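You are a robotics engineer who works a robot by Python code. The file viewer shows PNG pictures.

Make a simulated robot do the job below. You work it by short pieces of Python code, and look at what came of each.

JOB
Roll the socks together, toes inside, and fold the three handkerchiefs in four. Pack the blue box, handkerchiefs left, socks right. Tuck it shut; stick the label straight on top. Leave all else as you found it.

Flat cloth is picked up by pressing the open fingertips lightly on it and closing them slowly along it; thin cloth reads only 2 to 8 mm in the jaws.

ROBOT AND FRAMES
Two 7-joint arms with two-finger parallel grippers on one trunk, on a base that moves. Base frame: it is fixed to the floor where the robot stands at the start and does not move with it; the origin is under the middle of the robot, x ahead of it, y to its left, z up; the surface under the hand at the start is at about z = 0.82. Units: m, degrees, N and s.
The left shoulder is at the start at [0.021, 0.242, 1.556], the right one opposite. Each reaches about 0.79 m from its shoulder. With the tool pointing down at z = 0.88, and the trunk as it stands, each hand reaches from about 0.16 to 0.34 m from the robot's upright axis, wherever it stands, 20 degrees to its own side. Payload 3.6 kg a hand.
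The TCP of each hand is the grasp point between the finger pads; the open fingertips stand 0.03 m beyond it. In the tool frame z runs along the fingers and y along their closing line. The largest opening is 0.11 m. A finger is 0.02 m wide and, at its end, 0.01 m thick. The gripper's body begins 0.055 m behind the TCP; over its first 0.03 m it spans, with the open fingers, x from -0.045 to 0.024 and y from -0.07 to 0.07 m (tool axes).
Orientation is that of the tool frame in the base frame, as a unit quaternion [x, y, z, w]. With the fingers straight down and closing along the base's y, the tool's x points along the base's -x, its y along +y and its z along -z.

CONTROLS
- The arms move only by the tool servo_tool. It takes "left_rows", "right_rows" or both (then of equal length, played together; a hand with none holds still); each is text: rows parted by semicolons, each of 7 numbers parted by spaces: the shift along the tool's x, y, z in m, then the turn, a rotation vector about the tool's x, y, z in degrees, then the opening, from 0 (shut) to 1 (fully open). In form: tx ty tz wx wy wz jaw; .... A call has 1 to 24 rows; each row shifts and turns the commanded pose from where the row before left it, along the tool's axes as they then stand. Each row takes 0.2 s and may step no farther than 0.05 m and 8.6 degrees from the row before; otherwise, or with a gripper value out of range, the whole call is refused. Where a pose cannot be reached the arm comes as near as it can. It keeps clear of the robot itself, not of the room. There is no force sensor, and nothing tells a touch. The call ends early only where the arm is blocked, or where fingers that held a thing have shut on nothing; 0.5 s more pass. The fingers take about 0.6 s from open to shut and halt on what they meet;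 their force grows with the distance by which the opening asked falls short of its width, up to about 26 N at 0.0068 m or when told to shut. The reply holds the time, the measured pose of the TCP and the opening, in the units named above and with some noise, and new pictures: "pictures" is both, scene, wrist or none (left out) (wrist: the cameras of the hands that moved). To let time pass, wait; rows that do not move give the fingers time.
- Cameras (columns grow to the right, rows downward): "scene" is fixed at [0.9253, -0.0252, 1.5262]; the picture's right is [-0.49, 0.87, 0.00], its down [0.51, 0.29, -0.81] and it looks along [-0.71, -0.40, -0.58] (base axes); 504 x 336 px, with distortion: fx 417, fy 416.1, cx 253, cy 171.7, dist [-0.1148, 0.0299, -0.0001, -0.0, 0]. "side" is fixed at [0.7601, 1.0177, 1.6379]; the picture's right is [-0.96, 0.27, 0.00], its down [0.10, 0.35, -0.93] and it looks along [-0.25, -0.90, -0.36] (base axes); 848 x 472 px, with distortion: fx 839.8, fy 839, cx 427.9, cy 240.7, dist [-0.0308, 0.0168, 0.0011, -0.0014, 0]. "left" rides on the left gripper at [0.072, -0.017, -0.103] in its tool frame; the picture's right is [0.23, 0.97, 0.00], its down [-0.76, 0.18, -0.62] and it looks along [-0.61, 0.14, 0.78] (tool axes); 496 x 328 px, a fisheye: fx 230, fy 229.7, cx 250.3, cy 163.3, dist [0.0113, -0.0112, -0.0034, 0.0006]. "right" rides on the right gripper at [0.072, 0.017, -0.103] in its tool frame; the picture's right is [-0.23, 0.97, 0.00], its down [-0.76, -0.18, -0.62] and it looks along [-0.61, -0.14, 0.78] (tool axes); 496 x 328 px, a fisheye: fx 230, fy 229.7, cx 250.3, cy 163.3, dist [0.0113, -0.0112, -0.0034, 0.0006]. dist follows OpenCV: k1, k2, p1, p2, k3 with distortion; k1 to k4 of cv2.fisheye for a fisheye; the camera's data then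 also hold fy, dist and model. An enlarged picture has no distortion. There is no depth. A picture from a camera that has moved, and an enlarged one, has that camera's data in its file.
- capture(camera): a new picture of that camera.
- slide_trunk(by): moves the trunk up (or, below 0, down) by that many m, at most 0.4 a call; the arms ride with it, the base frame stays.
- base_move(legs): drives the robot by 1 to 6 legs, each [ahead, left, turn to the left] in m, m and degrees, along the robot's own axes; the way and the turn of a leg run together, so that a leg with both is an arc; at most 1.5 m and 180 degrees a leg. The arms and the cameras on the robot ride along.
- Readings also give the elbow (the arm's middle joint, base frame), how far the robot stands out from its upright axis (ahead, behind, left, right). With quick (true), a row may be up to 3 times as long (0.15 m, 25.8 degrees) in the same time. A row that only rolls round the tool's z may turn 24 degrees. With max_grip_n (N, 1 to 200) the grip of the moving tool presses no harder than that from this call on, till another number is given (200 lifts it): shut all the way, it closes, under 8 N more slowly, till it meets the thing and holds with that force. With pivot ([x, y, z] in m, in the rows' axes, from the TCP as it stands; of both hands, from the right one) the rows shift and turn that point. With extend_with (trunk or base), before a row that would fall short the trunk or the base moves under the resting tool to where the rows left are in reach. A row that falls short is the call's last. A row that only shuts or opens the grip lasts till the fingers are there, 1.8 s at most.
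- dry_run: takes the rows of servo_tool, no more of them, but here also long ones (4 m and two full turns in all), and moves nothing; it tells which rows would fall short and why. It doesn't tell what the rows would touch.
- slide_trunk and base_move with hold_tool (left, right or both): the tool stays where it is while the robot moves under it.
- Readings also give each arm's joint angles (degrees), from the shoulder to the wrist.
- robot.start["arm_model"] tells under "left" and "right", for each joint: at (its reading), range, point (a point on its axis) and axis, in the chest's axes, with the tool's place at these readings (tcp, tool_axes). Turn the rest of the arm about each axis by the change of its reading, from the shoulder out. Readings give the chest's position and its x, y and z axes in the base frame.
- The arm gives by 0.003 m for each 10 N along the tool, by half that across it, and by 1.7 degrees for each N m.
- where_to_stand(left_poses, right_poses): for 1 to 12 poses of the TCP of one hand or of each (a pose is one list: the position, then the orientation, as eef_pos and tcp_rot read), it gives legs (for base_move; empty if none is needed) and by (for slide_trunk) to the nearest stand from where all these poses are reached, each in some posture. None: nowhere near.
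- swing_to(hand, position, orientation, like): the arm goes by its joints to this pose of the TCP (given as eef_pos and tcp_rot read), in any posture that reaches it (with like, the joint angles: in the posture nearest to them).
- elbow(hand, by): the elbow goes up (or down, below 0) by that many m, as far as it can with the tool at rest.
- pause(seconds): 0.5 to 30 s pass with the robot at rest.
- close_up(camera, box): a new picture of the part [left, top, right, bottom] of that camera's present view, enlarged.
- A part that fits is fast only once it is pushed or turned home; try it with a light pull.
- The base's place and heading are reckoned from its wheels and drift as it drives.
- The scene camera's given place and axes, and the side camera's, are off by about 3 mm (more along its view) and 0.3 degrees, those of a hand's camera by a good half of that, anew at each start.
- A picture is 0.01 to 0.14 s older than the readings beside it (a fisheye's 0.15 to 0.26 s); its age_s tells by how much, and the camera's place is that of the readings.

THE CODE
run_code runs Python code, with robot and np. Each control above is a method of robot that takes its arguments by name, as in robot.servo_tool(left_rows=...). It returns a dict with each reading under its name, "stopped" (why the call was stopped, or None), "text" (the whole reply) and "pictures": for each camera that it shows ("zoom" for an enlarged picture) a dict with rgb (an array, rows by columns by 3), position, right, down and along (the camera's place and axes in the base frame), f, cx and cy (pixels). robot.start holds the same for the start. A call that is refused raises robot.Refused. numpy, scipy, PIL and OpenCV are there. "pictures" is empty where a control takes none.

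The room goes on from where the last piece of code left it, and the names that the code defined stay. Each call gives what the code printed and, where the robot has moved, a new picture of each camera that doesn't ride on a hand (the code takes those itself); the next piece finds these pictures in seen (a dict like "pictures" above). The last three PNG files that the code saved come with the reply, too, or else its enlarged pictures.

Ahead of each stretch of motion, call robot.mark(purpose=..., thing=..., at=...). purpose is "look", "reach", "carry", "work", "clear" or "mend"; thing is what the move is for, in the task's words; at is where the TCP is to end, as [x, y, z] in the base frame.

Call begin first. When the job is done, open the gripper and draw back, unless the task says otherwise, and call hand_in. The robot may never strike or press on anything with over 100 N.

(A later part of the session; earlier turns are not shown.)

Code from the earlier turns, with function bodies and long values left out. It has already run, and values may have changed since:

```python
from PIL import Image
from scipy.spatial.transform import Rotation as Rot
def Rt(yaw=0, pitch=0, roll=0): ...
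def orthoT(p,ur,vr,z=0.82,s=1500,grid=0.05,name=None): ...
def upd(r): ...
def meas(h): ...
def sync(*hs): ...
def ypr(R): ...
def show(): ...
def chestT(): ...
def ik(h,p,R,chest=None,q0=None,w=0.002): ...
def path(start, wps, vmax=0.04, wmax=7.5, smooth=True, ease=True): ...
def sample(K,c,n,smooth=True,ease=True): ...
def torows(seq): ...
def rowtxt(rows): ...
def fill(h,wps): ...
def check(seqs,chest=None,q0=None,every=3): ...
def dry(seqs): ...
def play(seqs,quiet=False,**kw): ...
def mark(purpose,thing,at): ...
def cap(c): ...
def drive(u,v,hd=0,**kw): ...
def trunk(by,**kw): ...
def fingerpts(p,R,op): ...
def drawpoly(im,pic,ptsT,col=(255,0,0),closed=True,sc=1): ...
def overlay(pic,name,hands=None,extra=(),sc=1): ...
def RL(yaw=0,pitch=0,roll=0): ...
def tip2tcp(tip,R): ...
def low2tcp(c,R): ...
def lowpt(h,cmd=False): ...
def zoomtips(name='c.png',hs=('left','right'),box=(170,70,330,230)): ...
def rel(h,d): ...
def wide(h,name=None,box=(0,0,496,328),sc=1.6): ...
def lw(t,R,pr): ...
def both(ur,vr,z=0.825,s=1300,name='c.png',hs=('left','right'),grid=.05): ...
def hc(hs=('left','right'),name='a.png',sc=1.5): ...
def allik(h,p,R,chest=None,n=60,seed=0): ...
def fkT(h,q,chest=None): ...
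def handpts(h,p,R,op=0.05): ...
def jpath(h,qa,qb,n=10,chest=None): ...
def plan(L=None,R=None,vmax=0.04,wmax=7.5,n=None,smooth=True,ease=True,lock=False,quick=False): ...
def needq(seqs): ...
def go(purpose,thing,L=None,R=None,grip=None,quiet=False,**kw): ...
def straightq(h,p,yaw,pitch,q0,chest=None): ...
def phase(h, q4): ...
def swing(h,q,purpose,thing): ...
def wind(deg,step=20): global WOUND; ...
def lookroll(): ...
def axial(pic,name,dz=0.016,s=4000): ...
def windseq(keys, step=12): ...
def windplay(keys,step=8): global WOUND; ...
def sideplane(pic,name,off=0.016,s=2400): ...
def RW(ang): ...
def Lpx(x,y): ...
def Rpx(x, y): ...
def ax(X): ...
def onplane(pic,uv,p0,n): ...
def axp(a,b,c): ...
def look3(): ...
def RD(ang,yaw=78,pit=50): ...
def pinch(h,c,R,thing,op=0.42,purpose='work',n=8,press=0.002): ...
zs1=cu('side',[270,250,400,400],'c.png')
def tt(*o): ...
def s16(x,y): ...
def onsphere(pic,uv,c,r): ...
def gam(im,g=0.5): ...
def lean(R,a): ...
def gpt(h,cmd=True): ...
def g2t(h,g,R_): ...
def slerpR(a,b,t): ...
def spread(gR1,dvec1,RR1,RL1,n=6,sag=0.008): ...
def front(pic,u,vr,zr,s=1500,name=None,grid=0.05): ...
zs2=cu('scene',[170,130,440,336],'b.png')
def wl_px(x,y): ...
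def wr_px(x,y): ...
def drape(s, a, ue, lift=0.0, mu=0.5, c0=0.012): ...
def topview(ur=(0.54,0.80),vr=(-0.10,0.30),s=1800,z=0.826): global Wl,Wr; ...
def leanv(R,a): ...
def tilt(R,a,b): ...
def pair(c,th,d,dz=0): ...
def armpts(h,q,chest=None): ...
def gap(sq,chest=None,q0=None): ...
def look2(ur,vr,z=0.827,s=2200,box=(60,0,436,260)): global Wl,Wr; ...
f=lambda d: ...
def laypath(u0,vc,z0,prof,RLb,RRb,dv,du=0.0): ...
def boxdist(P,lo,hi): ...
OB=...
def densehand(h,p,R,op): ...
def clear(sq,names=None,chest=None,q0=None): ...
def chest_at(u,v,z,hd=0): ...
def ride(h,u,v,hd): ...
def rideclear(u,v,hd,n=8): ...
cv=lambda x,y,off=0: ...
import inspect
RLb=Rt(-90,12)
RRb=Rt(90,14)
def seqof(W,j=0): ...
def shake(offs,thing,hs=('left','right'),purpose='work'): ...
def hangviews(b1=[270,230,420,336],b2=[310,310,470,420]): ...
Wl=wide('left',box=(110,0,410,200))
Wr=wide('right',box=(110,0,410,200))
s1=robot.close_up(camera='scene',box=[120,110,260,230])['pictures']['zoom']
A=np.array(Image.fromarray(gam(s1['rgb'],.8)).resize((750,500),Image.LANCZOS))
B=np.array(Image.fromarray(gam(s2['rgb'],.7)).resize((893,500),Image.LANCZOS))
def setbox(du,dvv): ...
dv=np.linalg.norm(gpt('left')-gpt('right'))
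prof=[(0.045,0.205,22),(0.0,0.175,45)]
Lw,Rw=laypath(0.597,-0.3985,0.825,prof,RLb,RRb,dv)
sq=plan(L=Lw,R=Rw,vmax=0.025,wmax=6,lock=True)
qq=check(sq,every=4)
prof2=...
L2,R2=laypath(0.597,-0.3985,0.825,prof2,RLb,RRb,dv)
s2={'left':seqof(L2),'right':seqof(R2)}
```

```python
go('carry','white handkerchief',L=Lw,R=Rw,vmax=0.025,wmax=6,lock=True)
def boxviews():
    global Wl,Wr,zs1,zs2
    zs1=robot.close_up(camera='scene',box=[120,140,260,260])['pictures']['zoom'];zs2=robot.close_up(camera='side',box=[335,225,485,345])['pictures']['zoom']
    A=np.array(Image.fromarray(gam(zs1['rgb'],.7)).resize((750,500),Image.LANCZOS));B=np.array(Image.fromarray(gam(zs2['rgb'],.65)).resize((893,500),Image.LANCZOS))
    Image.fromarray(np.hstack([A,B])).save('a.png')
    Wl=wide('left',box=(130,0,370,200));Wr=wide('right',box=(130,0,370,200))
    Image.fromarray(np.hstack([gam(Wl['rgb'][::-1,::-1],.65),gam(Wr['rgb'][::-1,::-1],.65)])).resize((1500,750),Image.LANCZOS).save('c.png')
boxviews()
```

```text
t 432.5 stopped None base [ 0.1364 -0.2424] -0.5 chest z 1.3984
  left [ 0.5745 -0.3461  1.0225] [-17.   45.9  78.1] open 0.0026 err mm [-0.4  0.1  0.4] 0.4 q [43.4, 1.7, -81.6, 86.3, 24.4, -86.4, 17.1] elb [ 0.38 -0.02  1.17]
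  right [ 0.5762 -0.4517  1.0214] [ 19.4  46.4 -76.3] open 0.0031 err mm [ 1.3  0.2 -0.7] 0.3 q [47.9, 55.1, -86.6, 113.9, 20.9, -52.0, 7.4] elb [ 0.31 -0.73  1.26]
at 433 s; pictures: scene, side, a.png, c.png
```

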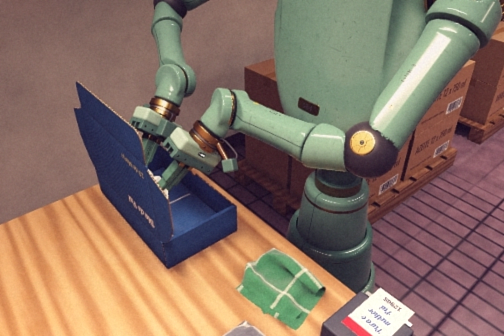

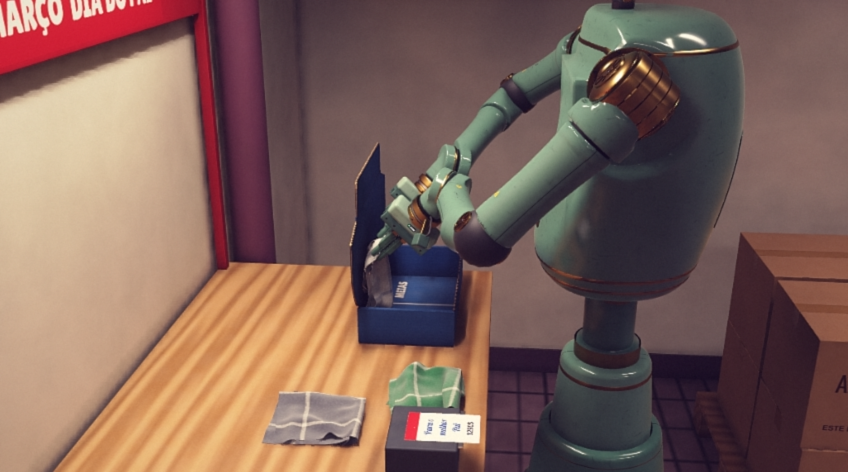

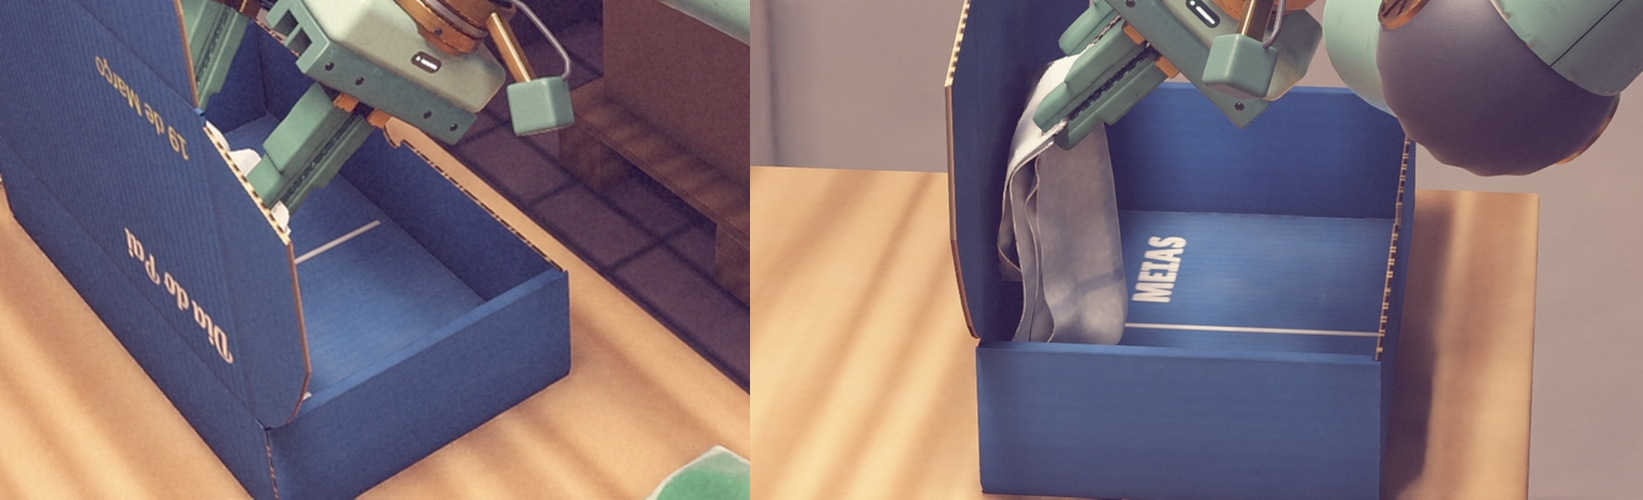

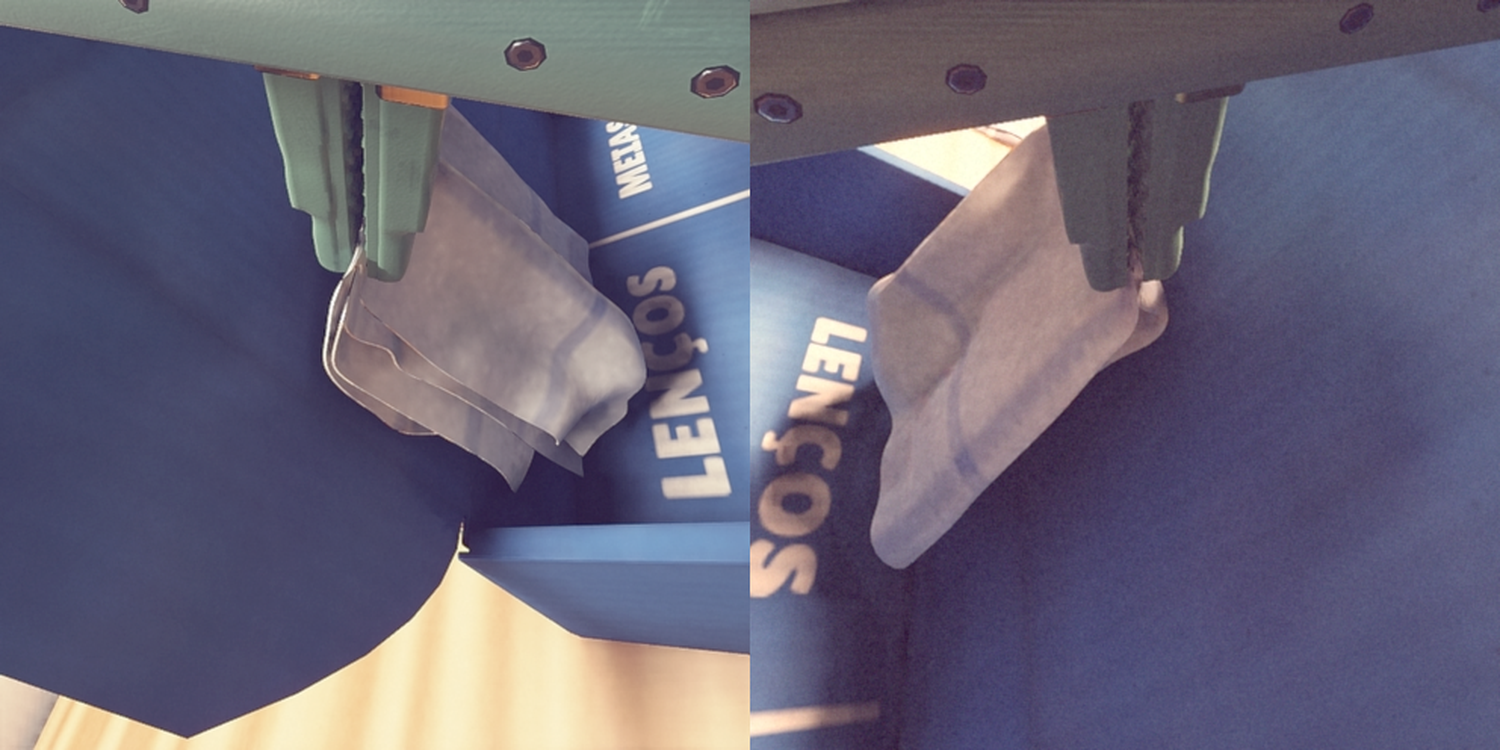

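```python
prof2=[(-0.003,0.148,45),(0.004,0.128,44),(0.028,0.11,39),(0.06,0.092,32)]
L2,R2=laypath(0.597,-0.3985,0.825,prof2,RLb,RRb,dv)
sq=plan(L=L2,R=R2,vmax=0.016,wmax=4,lock=True);clear(sq)
go('carry','white handkerchief',L=L2,R=R2,vmax=0.016,wmax=4,lock=True)
boxviews()
```

```text
left {'wing': (0.033, 3, 'hand'), 'lid': (0.017, 2, 'hand'), 'lwall': (0.042, 8, 'hand'), 'fwall': (0.044, 8, 'hand')}
right {'lid': (0.017, 2, 'hand'), 'fwall': (0.043, 8, 'hand')}
t 434.8 stopped None base [ 0.1365 -0.2423] -0.5 chest z 1.3984
  left [ 0.5201 -0.3453  0.9434] [-22.4  34.1  71.2] open 0.0026 err mm [-0.4  0.8 -0.1] 0.3 q [37.8, 1.1, -84.1, 80.8, 28.9, -80.8, 16.6] elb [ 0.35 -0.03  1.15]
  right [ 0.5206 -0.4516  0.943 ] [ 25.2  34.8 -68.9] open 0.0031 err mm [ 0.2  0.3 -0.5] 0.2 q [44.8, 52.8, -92.8, 108.7, 25.4, -48.5, 6.6] elb [ 0.3  -0.72  1.24]
at 435 s; pictures: scene, side, a.png, c.png
```

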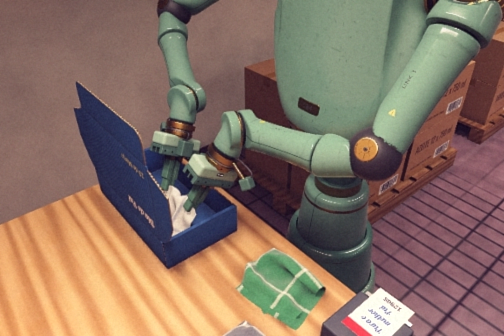

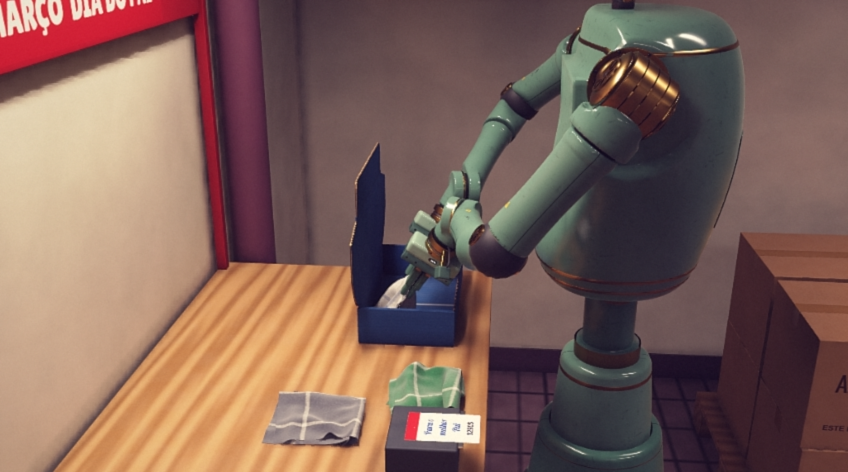

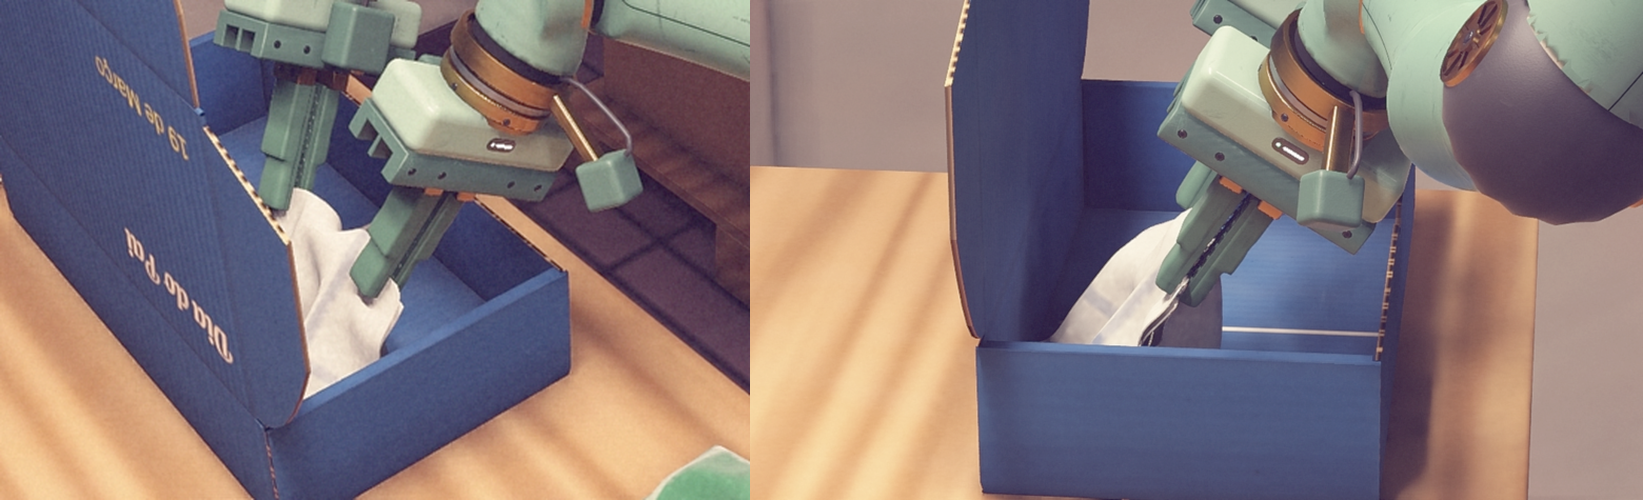

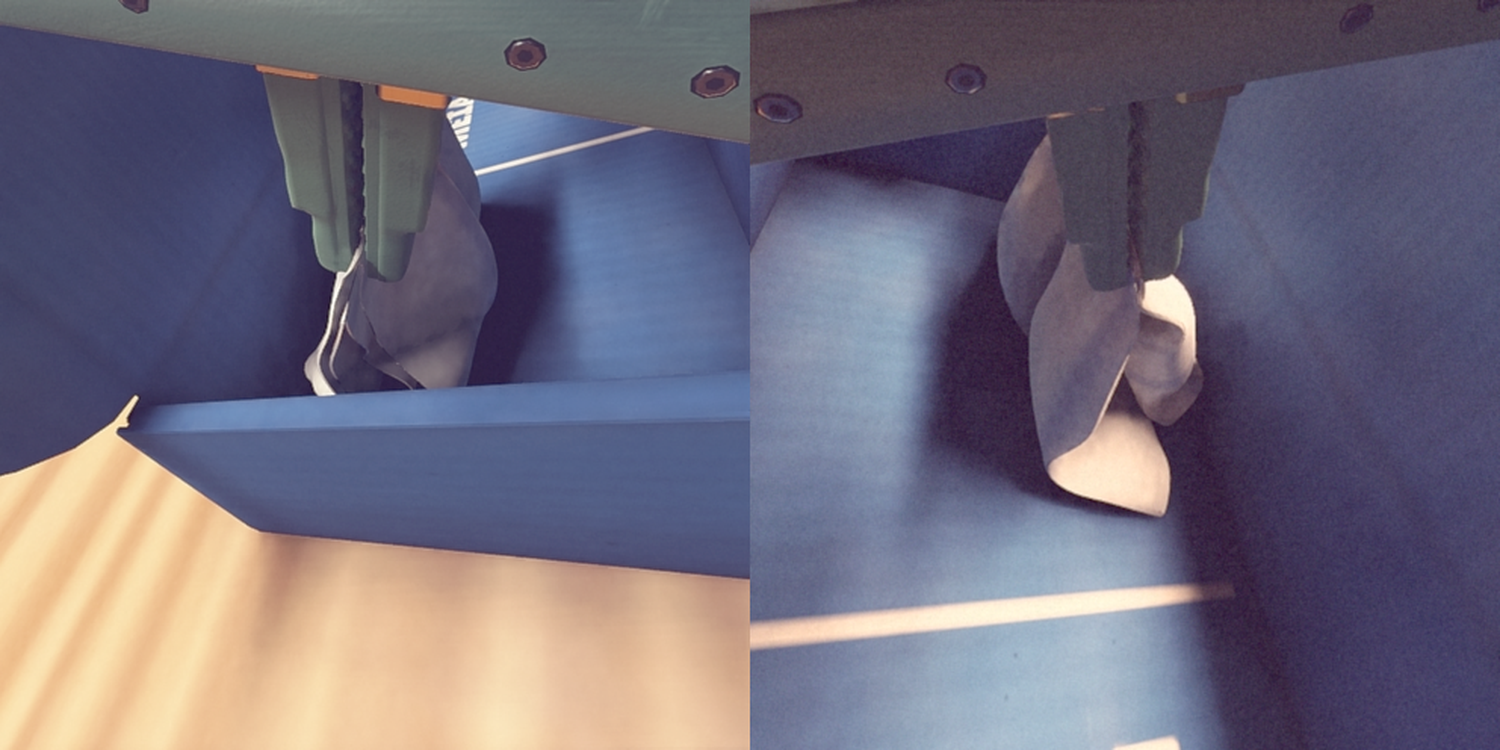

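```python
prof3=[(0.088,0.07,24),(0.106,0.05,19),(0.114,0.036,15)]
L2,R2=laypath(0.597,-0.3985,0.825,prof3,RLb,RRb,dv)
sq=plan(L=L2,R=R2,vmax=0.016,wmax=4,lock=True);clear(sq)
go('carry','white handkerchief',L=L2,R=R2,vmax=0.016,wmax=4,lock=True)
boxviews()
```

```text
left {'lwall': (0.03, 6, 'hand'), 'fwall': (0.015, 6, 'hand')}
right {'fwall': (0.015, 6, 'hand')}
t 436.5 stopped None base [ 0.1365 -0.2423] -0.5 chest z 1.3984
  left [ 0.4753 -0.3459  0.891 ] [-40.   19.3  51.8] open 0.0026 err mm [ 0.3  0.3 -0.2] 0.3 q [34.8, -0.9, -82.1, 73.0, 43.2, -77.3, 8.8] elb [ 0.34 -0.04  1.14]
  right [ 0.4755 -0.4515  0.8907] [ 44.2  20.5 -47.6] open 0.0031 err mm [ 0.6  0.4 -0.5] 0.1 q [48.0, 49.2, -100.2, 101.8, 46.9, -46.0, -3.8] elb [ 0.32 -0.7   1.24]
at 437 s; pictures: scene, side, a.png, c.png
```

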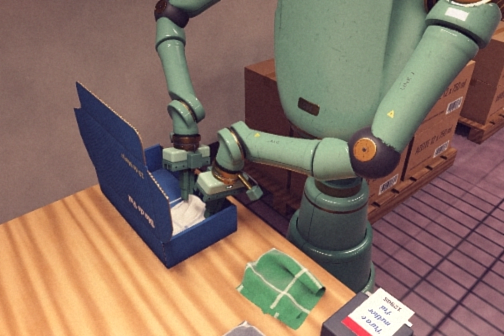

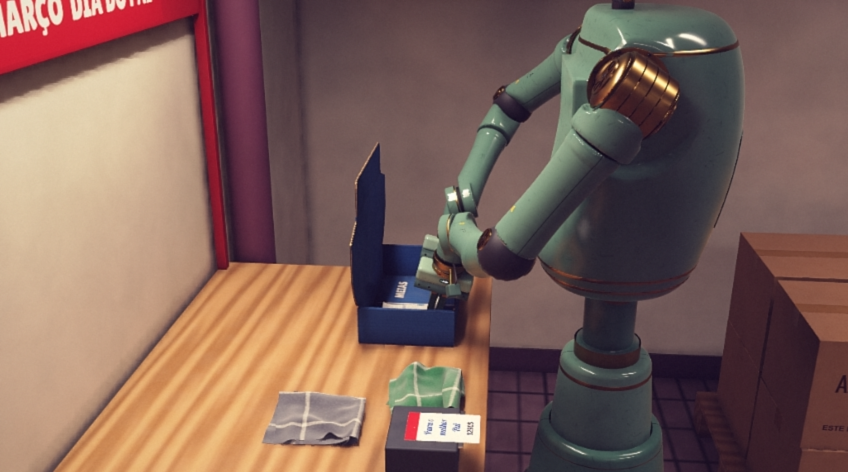

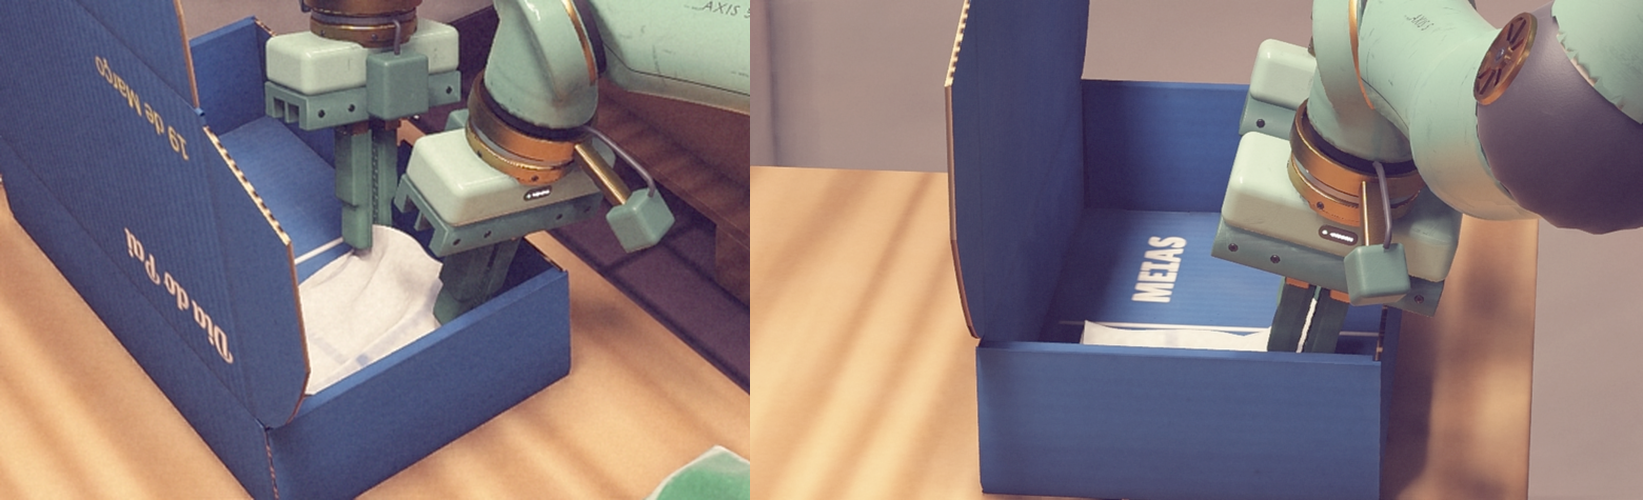

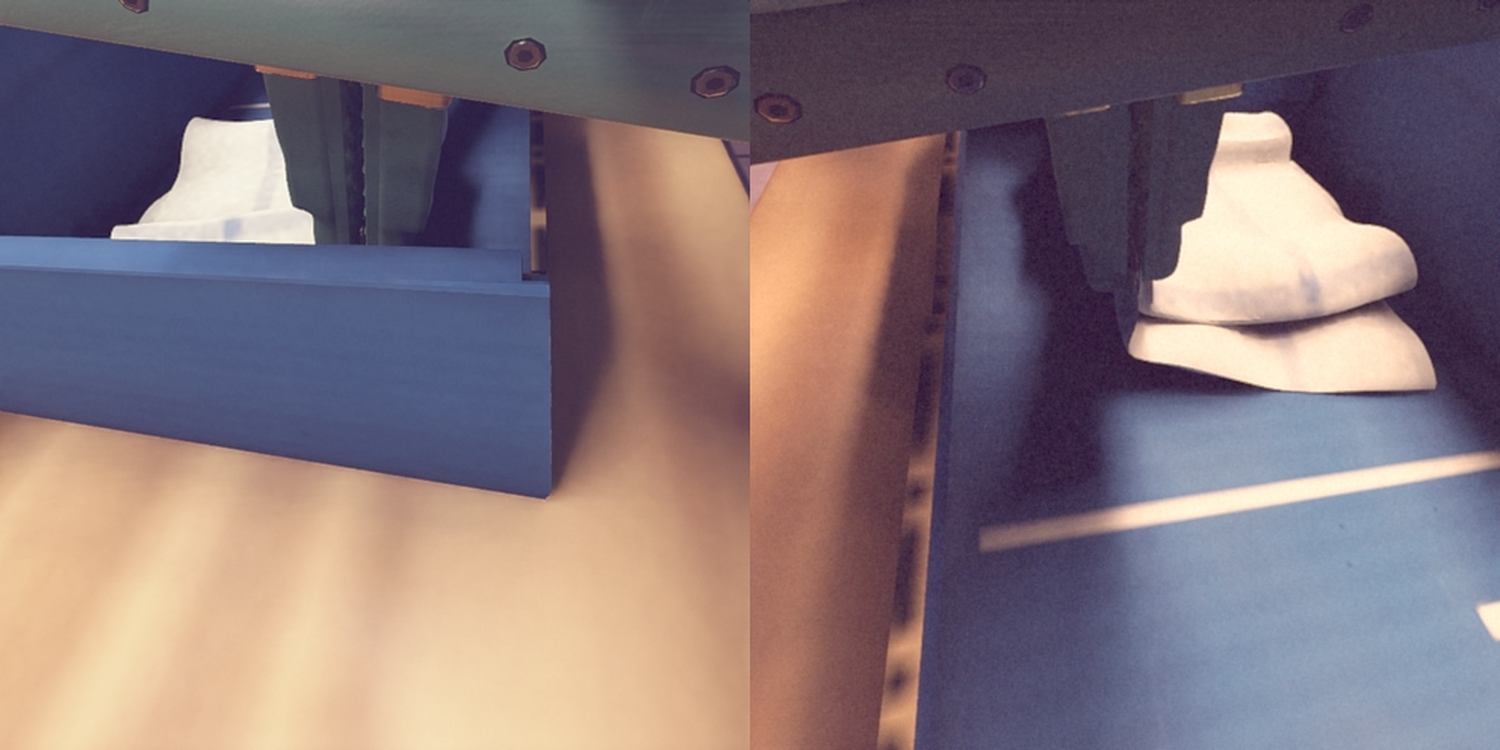

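```python
def release_box(thing,du=0.006,j=0.36,up=0.13):
    W={}
    for h,Rb in(('left',RLb),('right',RRb)):
        g=gpt(h);R1=lean(Rb,12);R2_=lean(Rb,8)
        W[h]=[(g2t(h,g+[du,0,0.003],R1),R1,j),(g2t(h,g+[du,0,0.03],R1),R1,j),(g2t(h,g+[du+0.005,0,up],R2_),R2_,j)]
    return W
W=release_box('white')
sq=plan(L=W['left'],R=W['right'],vmax=0.03,lock=True);clear(sq);print([(np.round(s[0],3),round(s[2],2)) for s in sq['left']])
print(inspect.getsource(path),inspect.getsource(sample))
```

```text
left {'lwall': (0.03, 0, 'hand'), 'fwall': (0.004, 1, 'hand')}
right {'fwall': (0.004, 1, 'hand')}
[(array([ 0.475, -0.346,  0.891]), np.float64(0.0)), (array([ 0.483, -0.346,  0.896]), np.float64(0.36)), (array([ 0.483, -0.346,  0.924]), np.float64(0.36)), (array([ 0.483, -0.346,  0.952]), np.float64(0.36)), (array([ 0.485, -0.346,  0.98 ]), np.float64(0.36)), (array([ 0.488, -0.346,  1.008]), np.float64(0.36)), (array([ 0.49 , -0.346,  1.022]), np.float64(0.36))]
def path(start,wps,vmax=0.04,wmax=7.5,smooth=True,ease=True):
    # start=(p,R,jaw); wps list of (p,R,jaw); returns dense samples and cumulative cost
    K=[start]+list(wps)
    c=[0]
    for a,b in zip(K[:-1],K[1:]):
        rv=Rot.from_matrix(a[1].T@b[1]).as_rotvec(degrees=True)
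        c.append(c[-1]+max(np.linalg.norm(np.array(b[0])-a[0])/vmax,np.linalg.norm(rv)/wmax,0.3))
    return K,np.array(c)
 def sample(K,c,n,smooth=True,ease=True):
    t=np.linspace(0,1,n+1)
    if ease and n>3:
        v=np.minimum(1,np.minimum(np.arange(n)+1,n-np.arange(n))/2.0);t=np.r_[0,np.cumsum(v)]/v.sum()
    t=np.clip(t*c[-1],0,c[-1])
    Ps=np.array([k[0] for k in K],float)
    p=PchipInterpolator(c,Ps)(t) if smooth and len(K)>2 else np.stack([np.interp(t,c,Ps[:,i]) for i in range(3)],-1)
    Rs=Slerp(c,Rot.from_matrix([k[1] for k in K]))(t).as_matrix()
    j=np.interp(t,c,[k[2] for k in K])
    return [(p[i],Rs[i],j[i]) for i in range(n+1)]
at 437 s; pictures: none, as the robot has not moved
```

```python
W=release_box('white',du=0.009)
go('clear','white handkerchief',L=W['left'][:1],R=W['right'][:1],n=1,quiet=True)
go('clear','white handkerchief',L=W['left'][1:],R=W['right'][1:],vmax=0.03,lock=True)
def boxtop(z=0.833):
    global Wl,Wr
    Wl=wide('left',box=(110,0,390,230));Wr=wide('right',box=(110,0,390,230))
    Image.fromarray(np.hstack([gam(orthoT(W,(0.42,0.65),(-0.53,-0.27),z=z,s=2800,grid=0.02),.8) for W in(Wl,Wr)])).save('b.png')
    Image.fromarray(np.hstack([gam(Wl['rgb'][::-1,::-1],.8),gam(Wr['rgb'][::-1,::-1],.8)])).resize((1500,750),Image.LANCZOS).save('c.png')
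boxviews();boxtop()
```

```text
t 439.0 stopped None base [ 0.1364 -0.2424] -0.5 chest z 1.398
  left [ 0.4921 -0.3451  1.0223] [-55.7  14.6  35.1] open 0.0396 err mm [-0.5  1.1  0.4] 0.3 q [44.1, 0.5, -73.0, 89.7, 69.6, -105.7, 19.6] elb [ 0.38 -0.03  1.17]
  right [ 0.4931 -0.4514  1.0213] [ 60.8  16.  -30.1] open 0.0401 err mm [ 0.5  0.5 -0.7] 0.1 q [68.7, 56.2, -101.6, 117.2, 78.5, -62.9, -6.3] elb [ 0.34 -0.73  1.32]
at 439 s; pictures: scene, side, a.png, b.png, c.png
```

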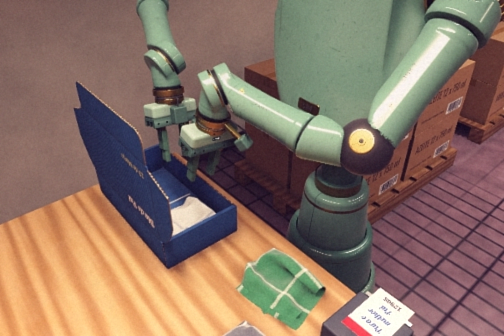

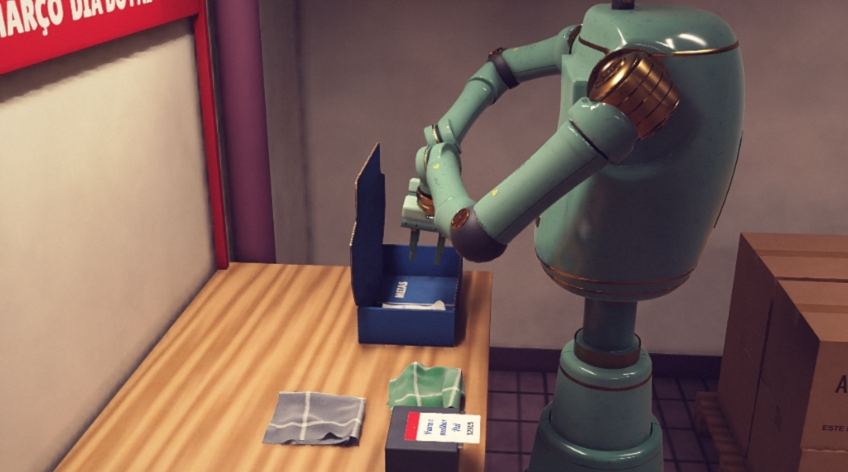

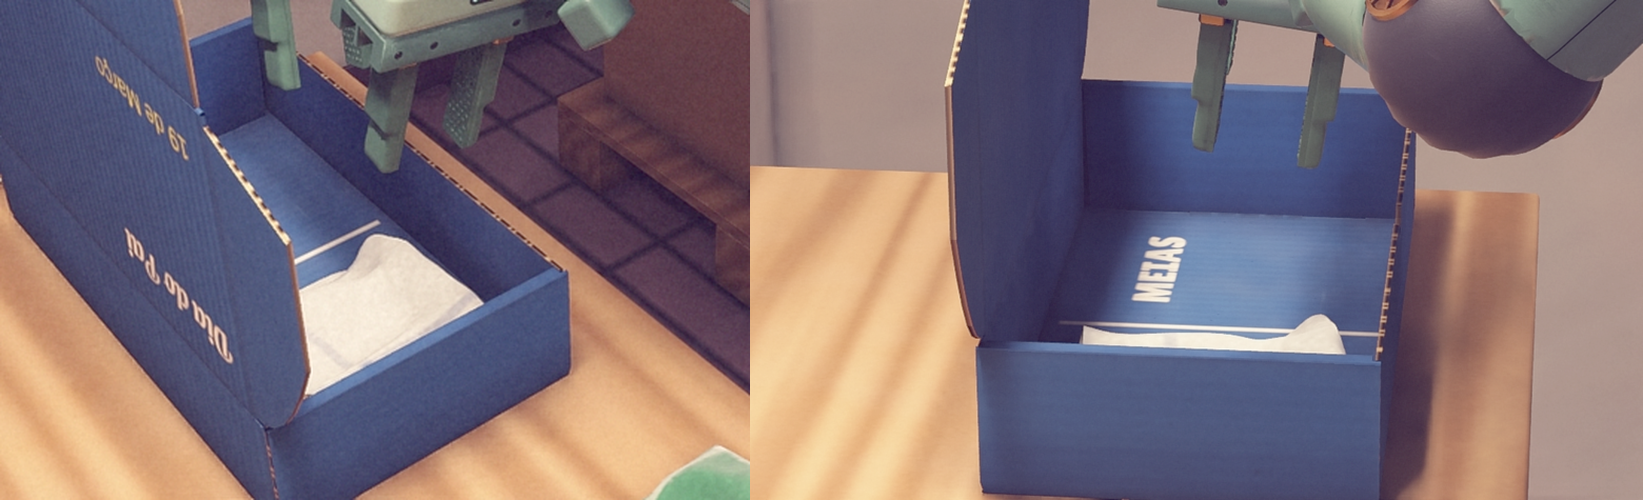

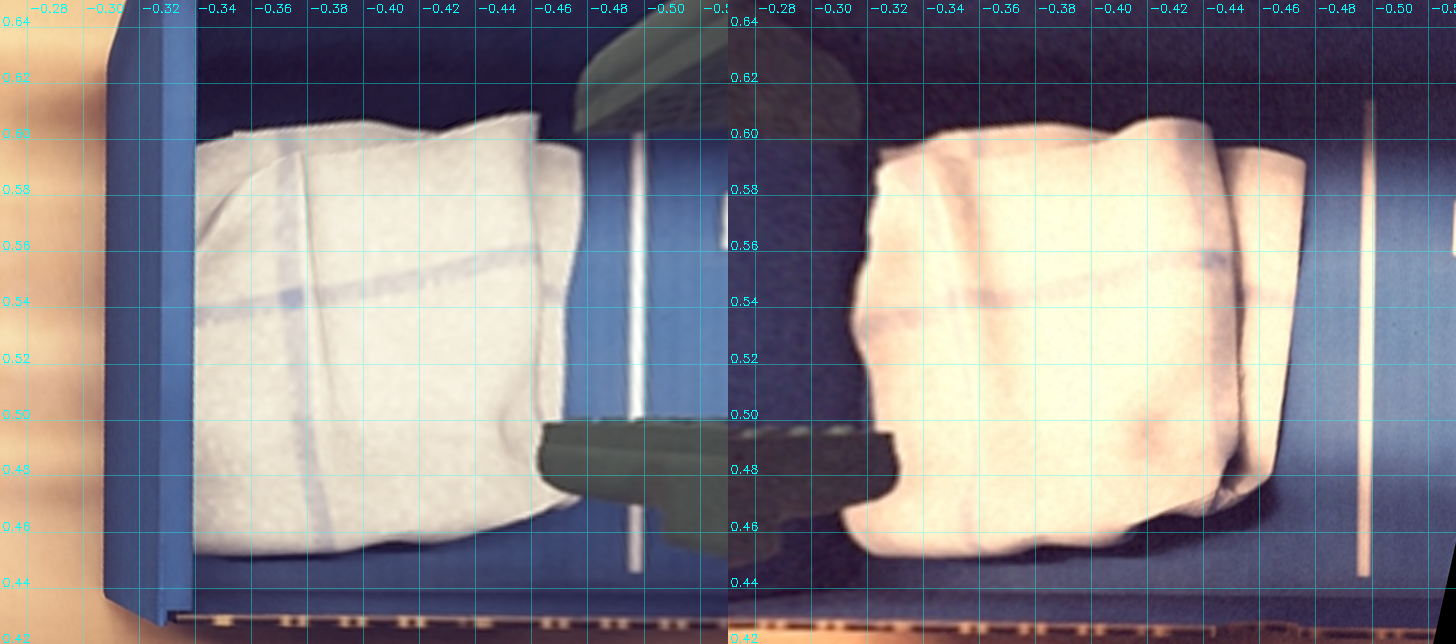

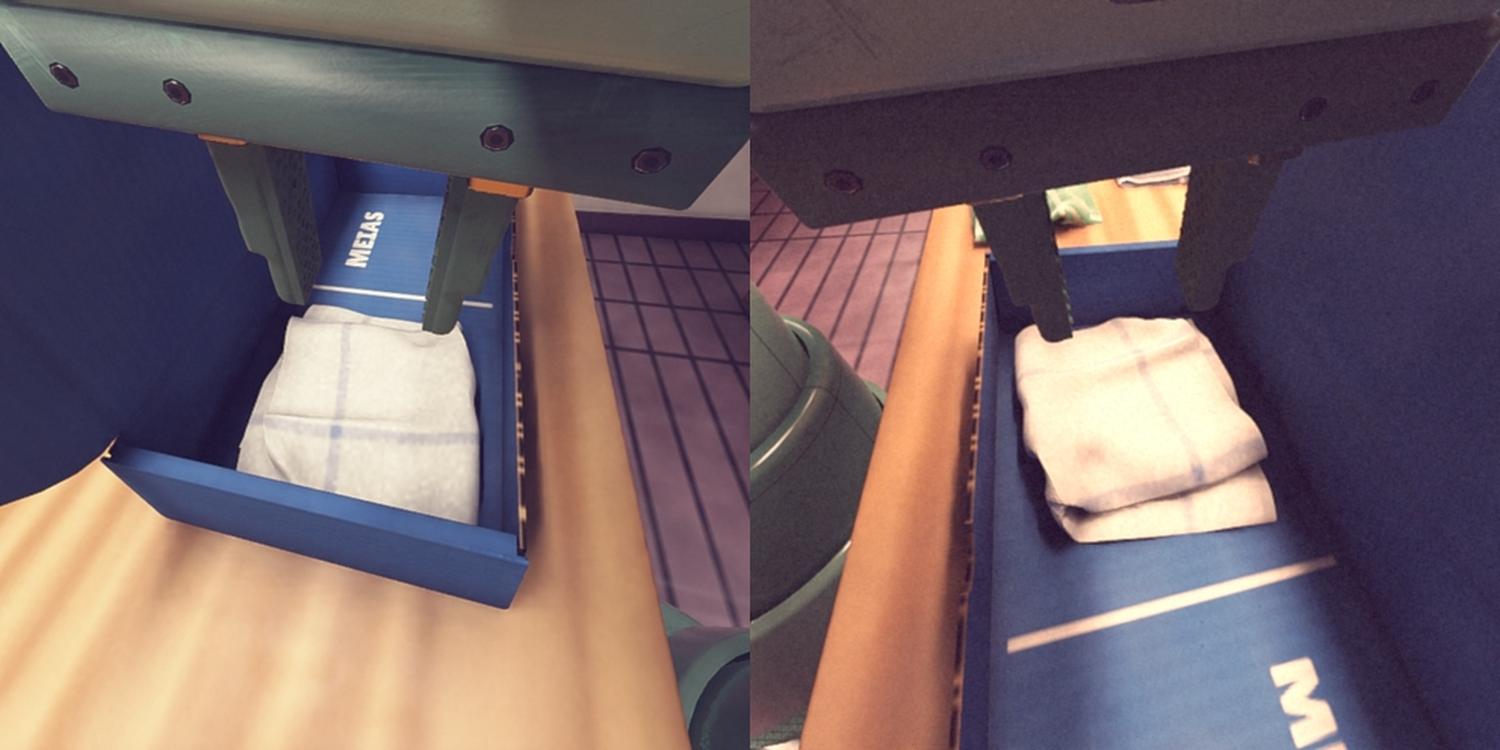

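```python
g1=robot.close_up(camera='scene',box=[222,240,342,336])['pictures']['zoom'];g2=robot.close_up(camera='side',box=[365,350,485,420])['pictures']['zoom']
A=np.array(Image.fromarray(gam(g1['rgb'],.9)).resize((825,550),Image.LANCZOS));B=np.array(Image.fromarray(gam(g2['rgb'],.9)).resize((982,550),Image.LANCZOS))
Image.fromarray(np.hstack([A,B])).save('a.png')
g3=robot.close_up(camera='side',box=[250,340,500,460])['pictures']['zoom']
Image.fromarray(np.hstack([orthoT(g1,(0.34,0.60),(-0.24,0.06),z=0.828,s=2400,grid=0.02),orthoT(g2,(0.34,0.60),(-0.24,0.06),z=0.828,s=2400,grid=0.02)])).save('b.png')
```

```text
at 439 s; pictures: a.png, b.png
```

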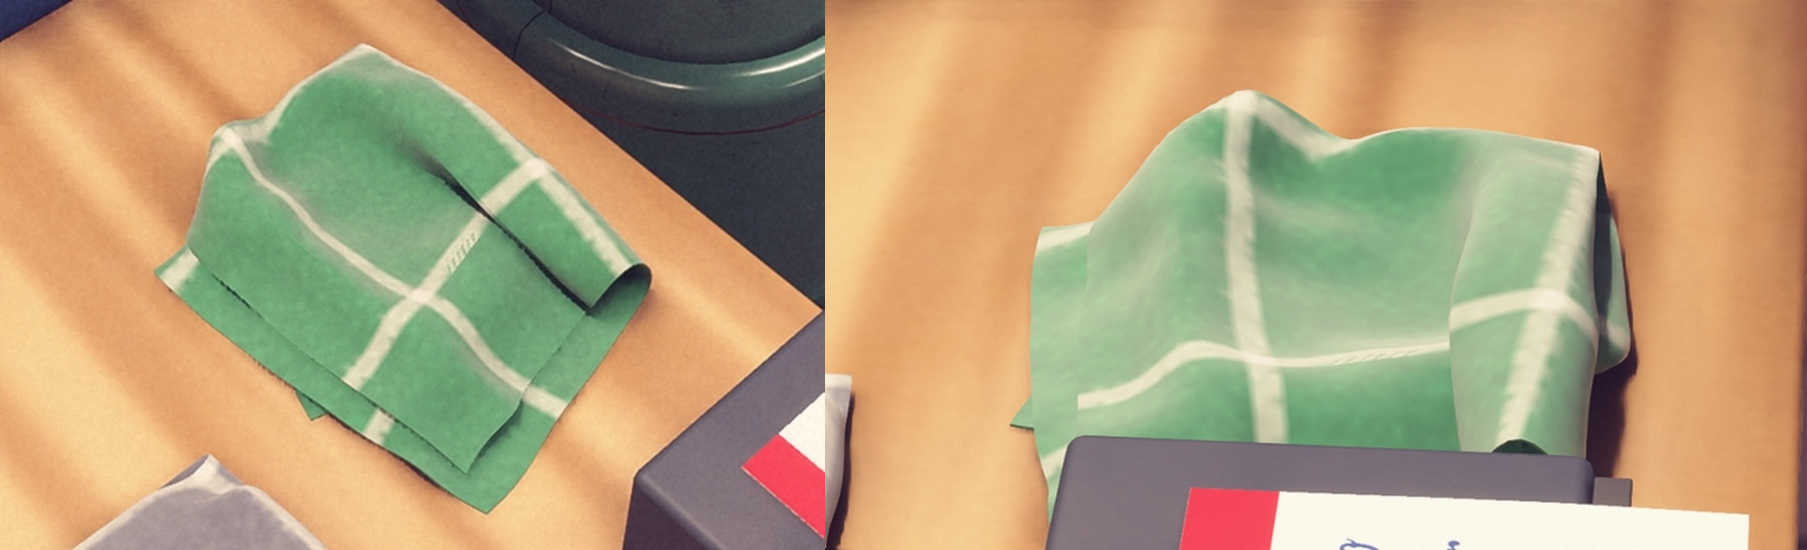

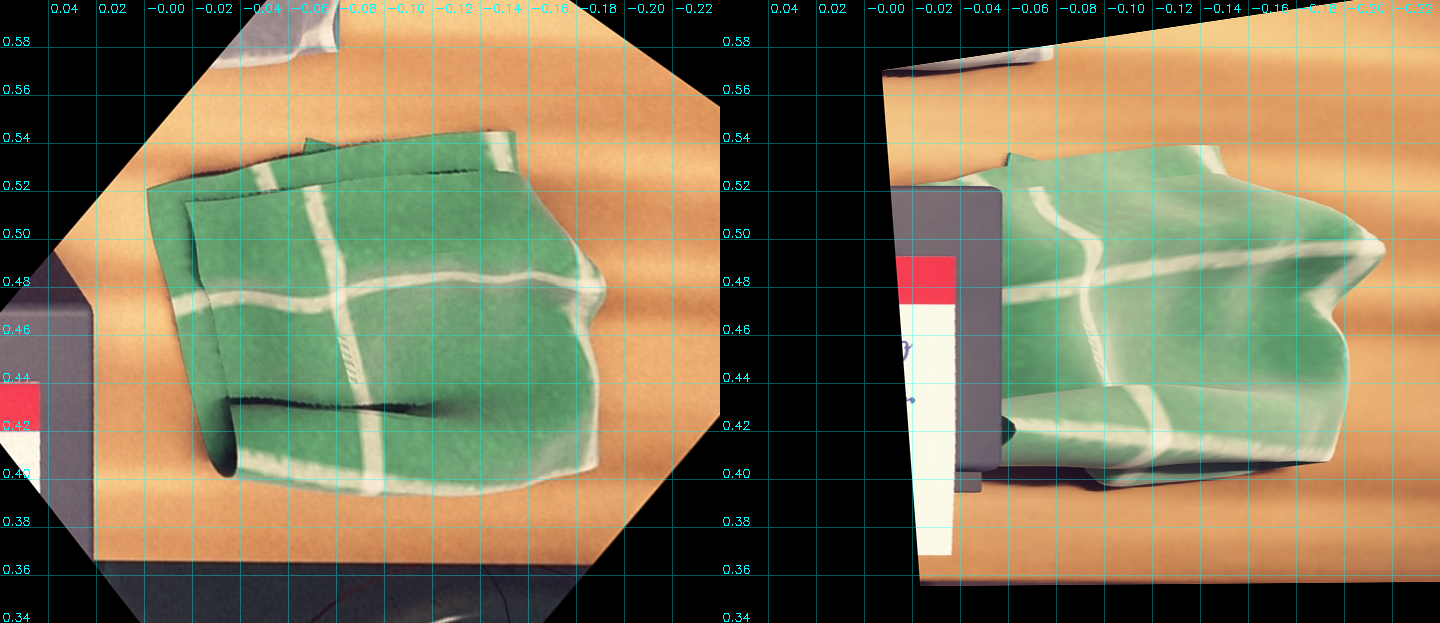

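```python
k1=g1['rgb'].shape[1]/825;k2=g2['rgb'].shape[1]/982
for nm,a,b in[('peak',(225,128),(418,92)),('near end',(363,46),(772,150)),('far end inner',(153,272),(215,228)),('far end outer',(187,247),(272,222)),('dip',(265,130),(510,150)),('stripe x on tube',(537,168),(722,297)),('cross',(424,295),(425,358))]:
    print(nm,tt((g1,np.array(a)*k1),(g2,np.array(b)*k2)))
def dry(L=None,R=None,**kw):
    sq=plan(L=L,R=R,**kw);kwd={}
    for h,s in sq.items():
        s2=s if len(s)<=25 else [s[int(round(i))] for i in np.linspace(0,len(s)-1,25)]
        kwd[h+'_rows']=rowtxt(torows(s2))
    print(robot.dry_run(**kwd)['text']);return sq
for nm,(pl,Rl,pr,Rr) in dict(CW=([0.42,-0.16,0.825],Rt(0,6),[0.53,-0.15,0.825],Rt(179,16)),CCW=([0.53,-0.15,0.825],Rt(-179,16),[0.42,-0.16,0.825],Rt(0,6))).items():
    print(nm)
    Lw=[(g2t('left',[0.48,-0.15,1.03],slerpR(RLb,Rl,.5)),slerpR(RLb,Rl,.5)),(g2t('left',np.array(pl)+[0,0,0.08],Rl),Rl),(g2t('left',pl,Rl),Rl)]
    Rw=[(g2t('right',[0.48,-0.32,1.03],slerpR(RRb,Rr,.5)),slerpR(RRb,Rr,.5)),(g2t('right',np.array(pr)+[0,0,0.08],Rr),Rr),(g2t('right',pr,Rr),Rr)]
    sq=dry(Lw,Rw,lock=True);check(sq,every=100);gap(sq);clear(sq)
```

```text
peak (array([ 0.4932, -0.1737,  0.8518]), [0.0002, 0.0002])
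near end (array([ 0.4086, -0.1849,  0.8322]), [0.0011, 0.0011])
far end inner (array([ 0.5417, -0.1586,  0.8203]), [0.001, 0.001])
far end outer (array([ 0.5271, -0.1561,  0.8246]), [0.0004, 0.0004])
dip (array([ 0.4716, -0.1745,  0.8355]), [0.0011, 0.0011])
stripe x on tube (array([ 0.4162, -0.0801,  0.8541]), [0.0009, 0.0009])
cross (array([ 0.4827, -0.0724,  0.8404]), [0.0002, 0.0002])
CW
right hand would fall short: row 14, 15, 16 (row 14: joint 2 at its end (1 is at the shoulder); short by 0.027 m and 2.0 degrees; the last pose is in reach with the trunk moved by -0.15 m; with extend_with the robot looks for a place from which the rows are in reach)
left 0 [ 0.493 -0.346  1.022] [  44.    0.  -73.   89.   70. -105.   19.] 0.0001 [ 0.38 -0.03  1.17]
left 16 [ 0.426 -0.16   0.856] [ 22.  22. -72.  93.  49. -92.  95.] 0.0 [0.28 0.09 1.12]
left worst 0.0001
right 0 [ 0.493 -0.452  1.022] [  69.   56. -102.  117.   78.  -63.   -6.] 0.0 [ 0.34 -0.73  1.32]
right 16 [ 0.53  -0.15   0.856] [  50.  -21.  -90.   18.   94.  -76. -115.] 0.0416 [ 0.37 -0.35  1.21]
right worst 0.0416
gaps arm-arm, arm-hand, hand-hand [0.029 0.026 0.006] [11 10 10]
left {'lwall': (0.059, 16, 'hand'), 'fwall': (0.058, 16, 'hand')}
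right {'wing': (0.002, 11, 'hand'), 'lid': (0.011, 10, 'hand')}
CCW
every row is in reach
left 0 [ 0.493 -0.346  1.022] [  44.    0.  -73.   89.   70. -105.   19.] 0.0001 [ 0.38 -0.03  1.17]
left 16 [ 0.53  -0.15   0.856] [  39.    7.  -62.   50.   79.  -99. -111.] 0.0002 [0.37 0.01 1.16]
left worst 0.0002
right 0 [ 0.493 -0.452  1.022] [  69.   56. -102.  117.   78.  -63.   -6.] 0.0 [ 0.34 -0.73  1.32]
right 16 [ 0.426 -0.16   0.856] [  49.   -9. -111.   64.   69.  -76.  113.] 0.0001 [ 0.38 -0.41  1.19]
right worst 0.0002
gaps arm-arm, arm-hand, hand-hand [0.024 0.031 0.014] [16 15 10]
left {'wing': (0.041, 13, 'hand')}
right {'lwall': (0.059, 16, 'hand'), 'fwall': (0.058, 16, 'hand')}
at 439 s; pictures: scene, side
```

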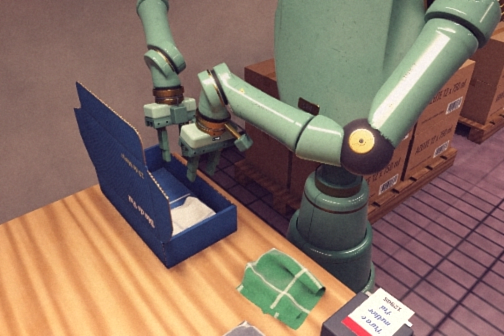

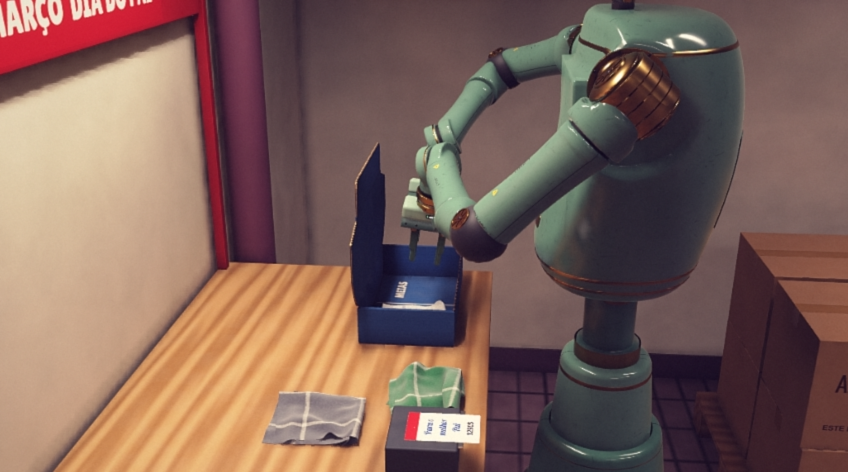

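```python
def Rz_(a): return Rot.from_euler('z',a,degrees=True).as_matrix()
def pairpose(c,th,d,pl=12,pr=14,ln=0,j=None,dz=0):
    # th=0: left hand at +v; th=-90: left hand far
    e=Rz_(th)@np.array([0,1.,0]);c=np.array(c,float)
    Ra=Rz_(th)@lean(Rt(-90,pl),ln);Rb=Rz_(th)@lean(Rt(90,pr),ln)
    return (g2t('left',c+e*d/2+[0,0,dz/2],Ra),Ra,j),(g2t('right',c-e*d/2-[0,0,dz/2],Rb),Rb,j)
def pairs(lst):
    P=[pairpose(*a[:3],**(a[3] if len(a)>3 else {})) for a in lst];return [p[0] for p in P],[p[1] for p in P]
thg=-79
Lw,Rw=pairs([([0.49,-0.31,0.995],-22,0.115,dict(j=0.4,ln=4)),([0.48,-0.22,0.975],-52,0.115,dict(j=0.4,pl=14,pr=12)),([0.478,-0.168,0.92],thg,0.108,dict(j=0.4,pl=16,pr=10))])
sq=dry(Lw,Rw,lock=True);check(sq,every=100);gap(sq);clear(sq)
```

```text
every row is in reach
left 0 [ 0.493 -0.346  1.022] [  44.    0.  -73.   89.   70. -105.   19.] 0.0001 [ 0.38 -0.03  1.17]
left 12 [ 0.531 -0.158  0.951] [  45.   17.  -66.   74.   97. -112.  -82.] 0.0 [0.39 0.06 1.18]
left worst 0.0001
right 0 [ 0.493 -0.452  1.022] [  69.   56. -102.  117.   78.  -63.   -6.] 0.0 [ 0.34 -0.73  1.32]
right 12 [ 0.429 -0.178  0.951] [  53.    1. -100.   91.   70.  -97.  116.] 0.0 [ 0.4  -0.47  1.2 ]
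right worst 0.0002
gaps arm-arm, arm-hand, hand-hand [0.061 0.064 0.039] [12 12 12]
left {'wing': (0.03, 7, 'hand'), 'lid': (0.055, 3, 'hand')}
right {}
at 439 s; pictures: scene, side
```

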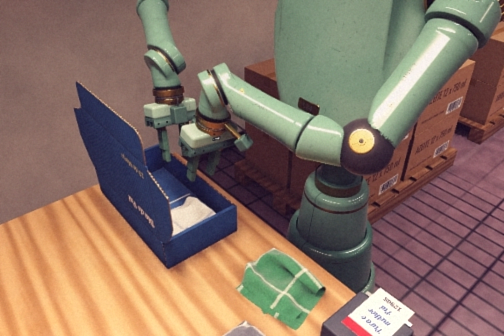

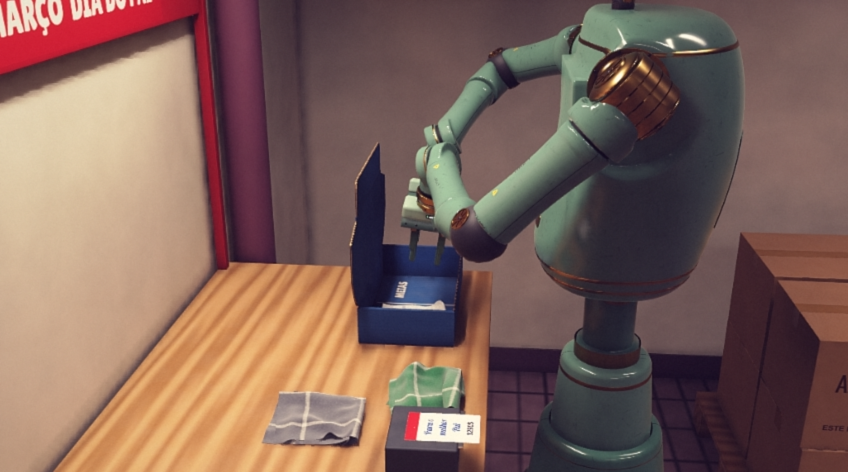

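```python
go('reach','green handkerchief',L=Lw,R=Rw,lock=True)
look2((0.37,0.59),(-0.23,0.03),z=0.829,s=2700)
```

```text
t 441.8 stopped None base [ 0.1365 -0.2423] -0.5 chest z 1.398
  left [ 0.5308 -0.1571  0.9511] [-168.7   16.1    0.5] open 0.0426 err mm [ 0.1  0.6 -0.2] 0.3 q [45.7, 17.3, -67.5, 74.4, 97.2, -110.7, -82.6] elb [0.39 0.06 1.19]
  right [ 0.4299 -0.1766  0.9508] [10.2  9.8 -0.9] open 0.0431 err mm [ 1.4  1.  -0.3] 0.3 q [52.1, 1.2, -99.6, 90.5, 70.0, -97.6, 115.0] elb [ 0.4  -0.47  1.2 ]
at 442 s; pictures: scene, side, b.png, a.png
```

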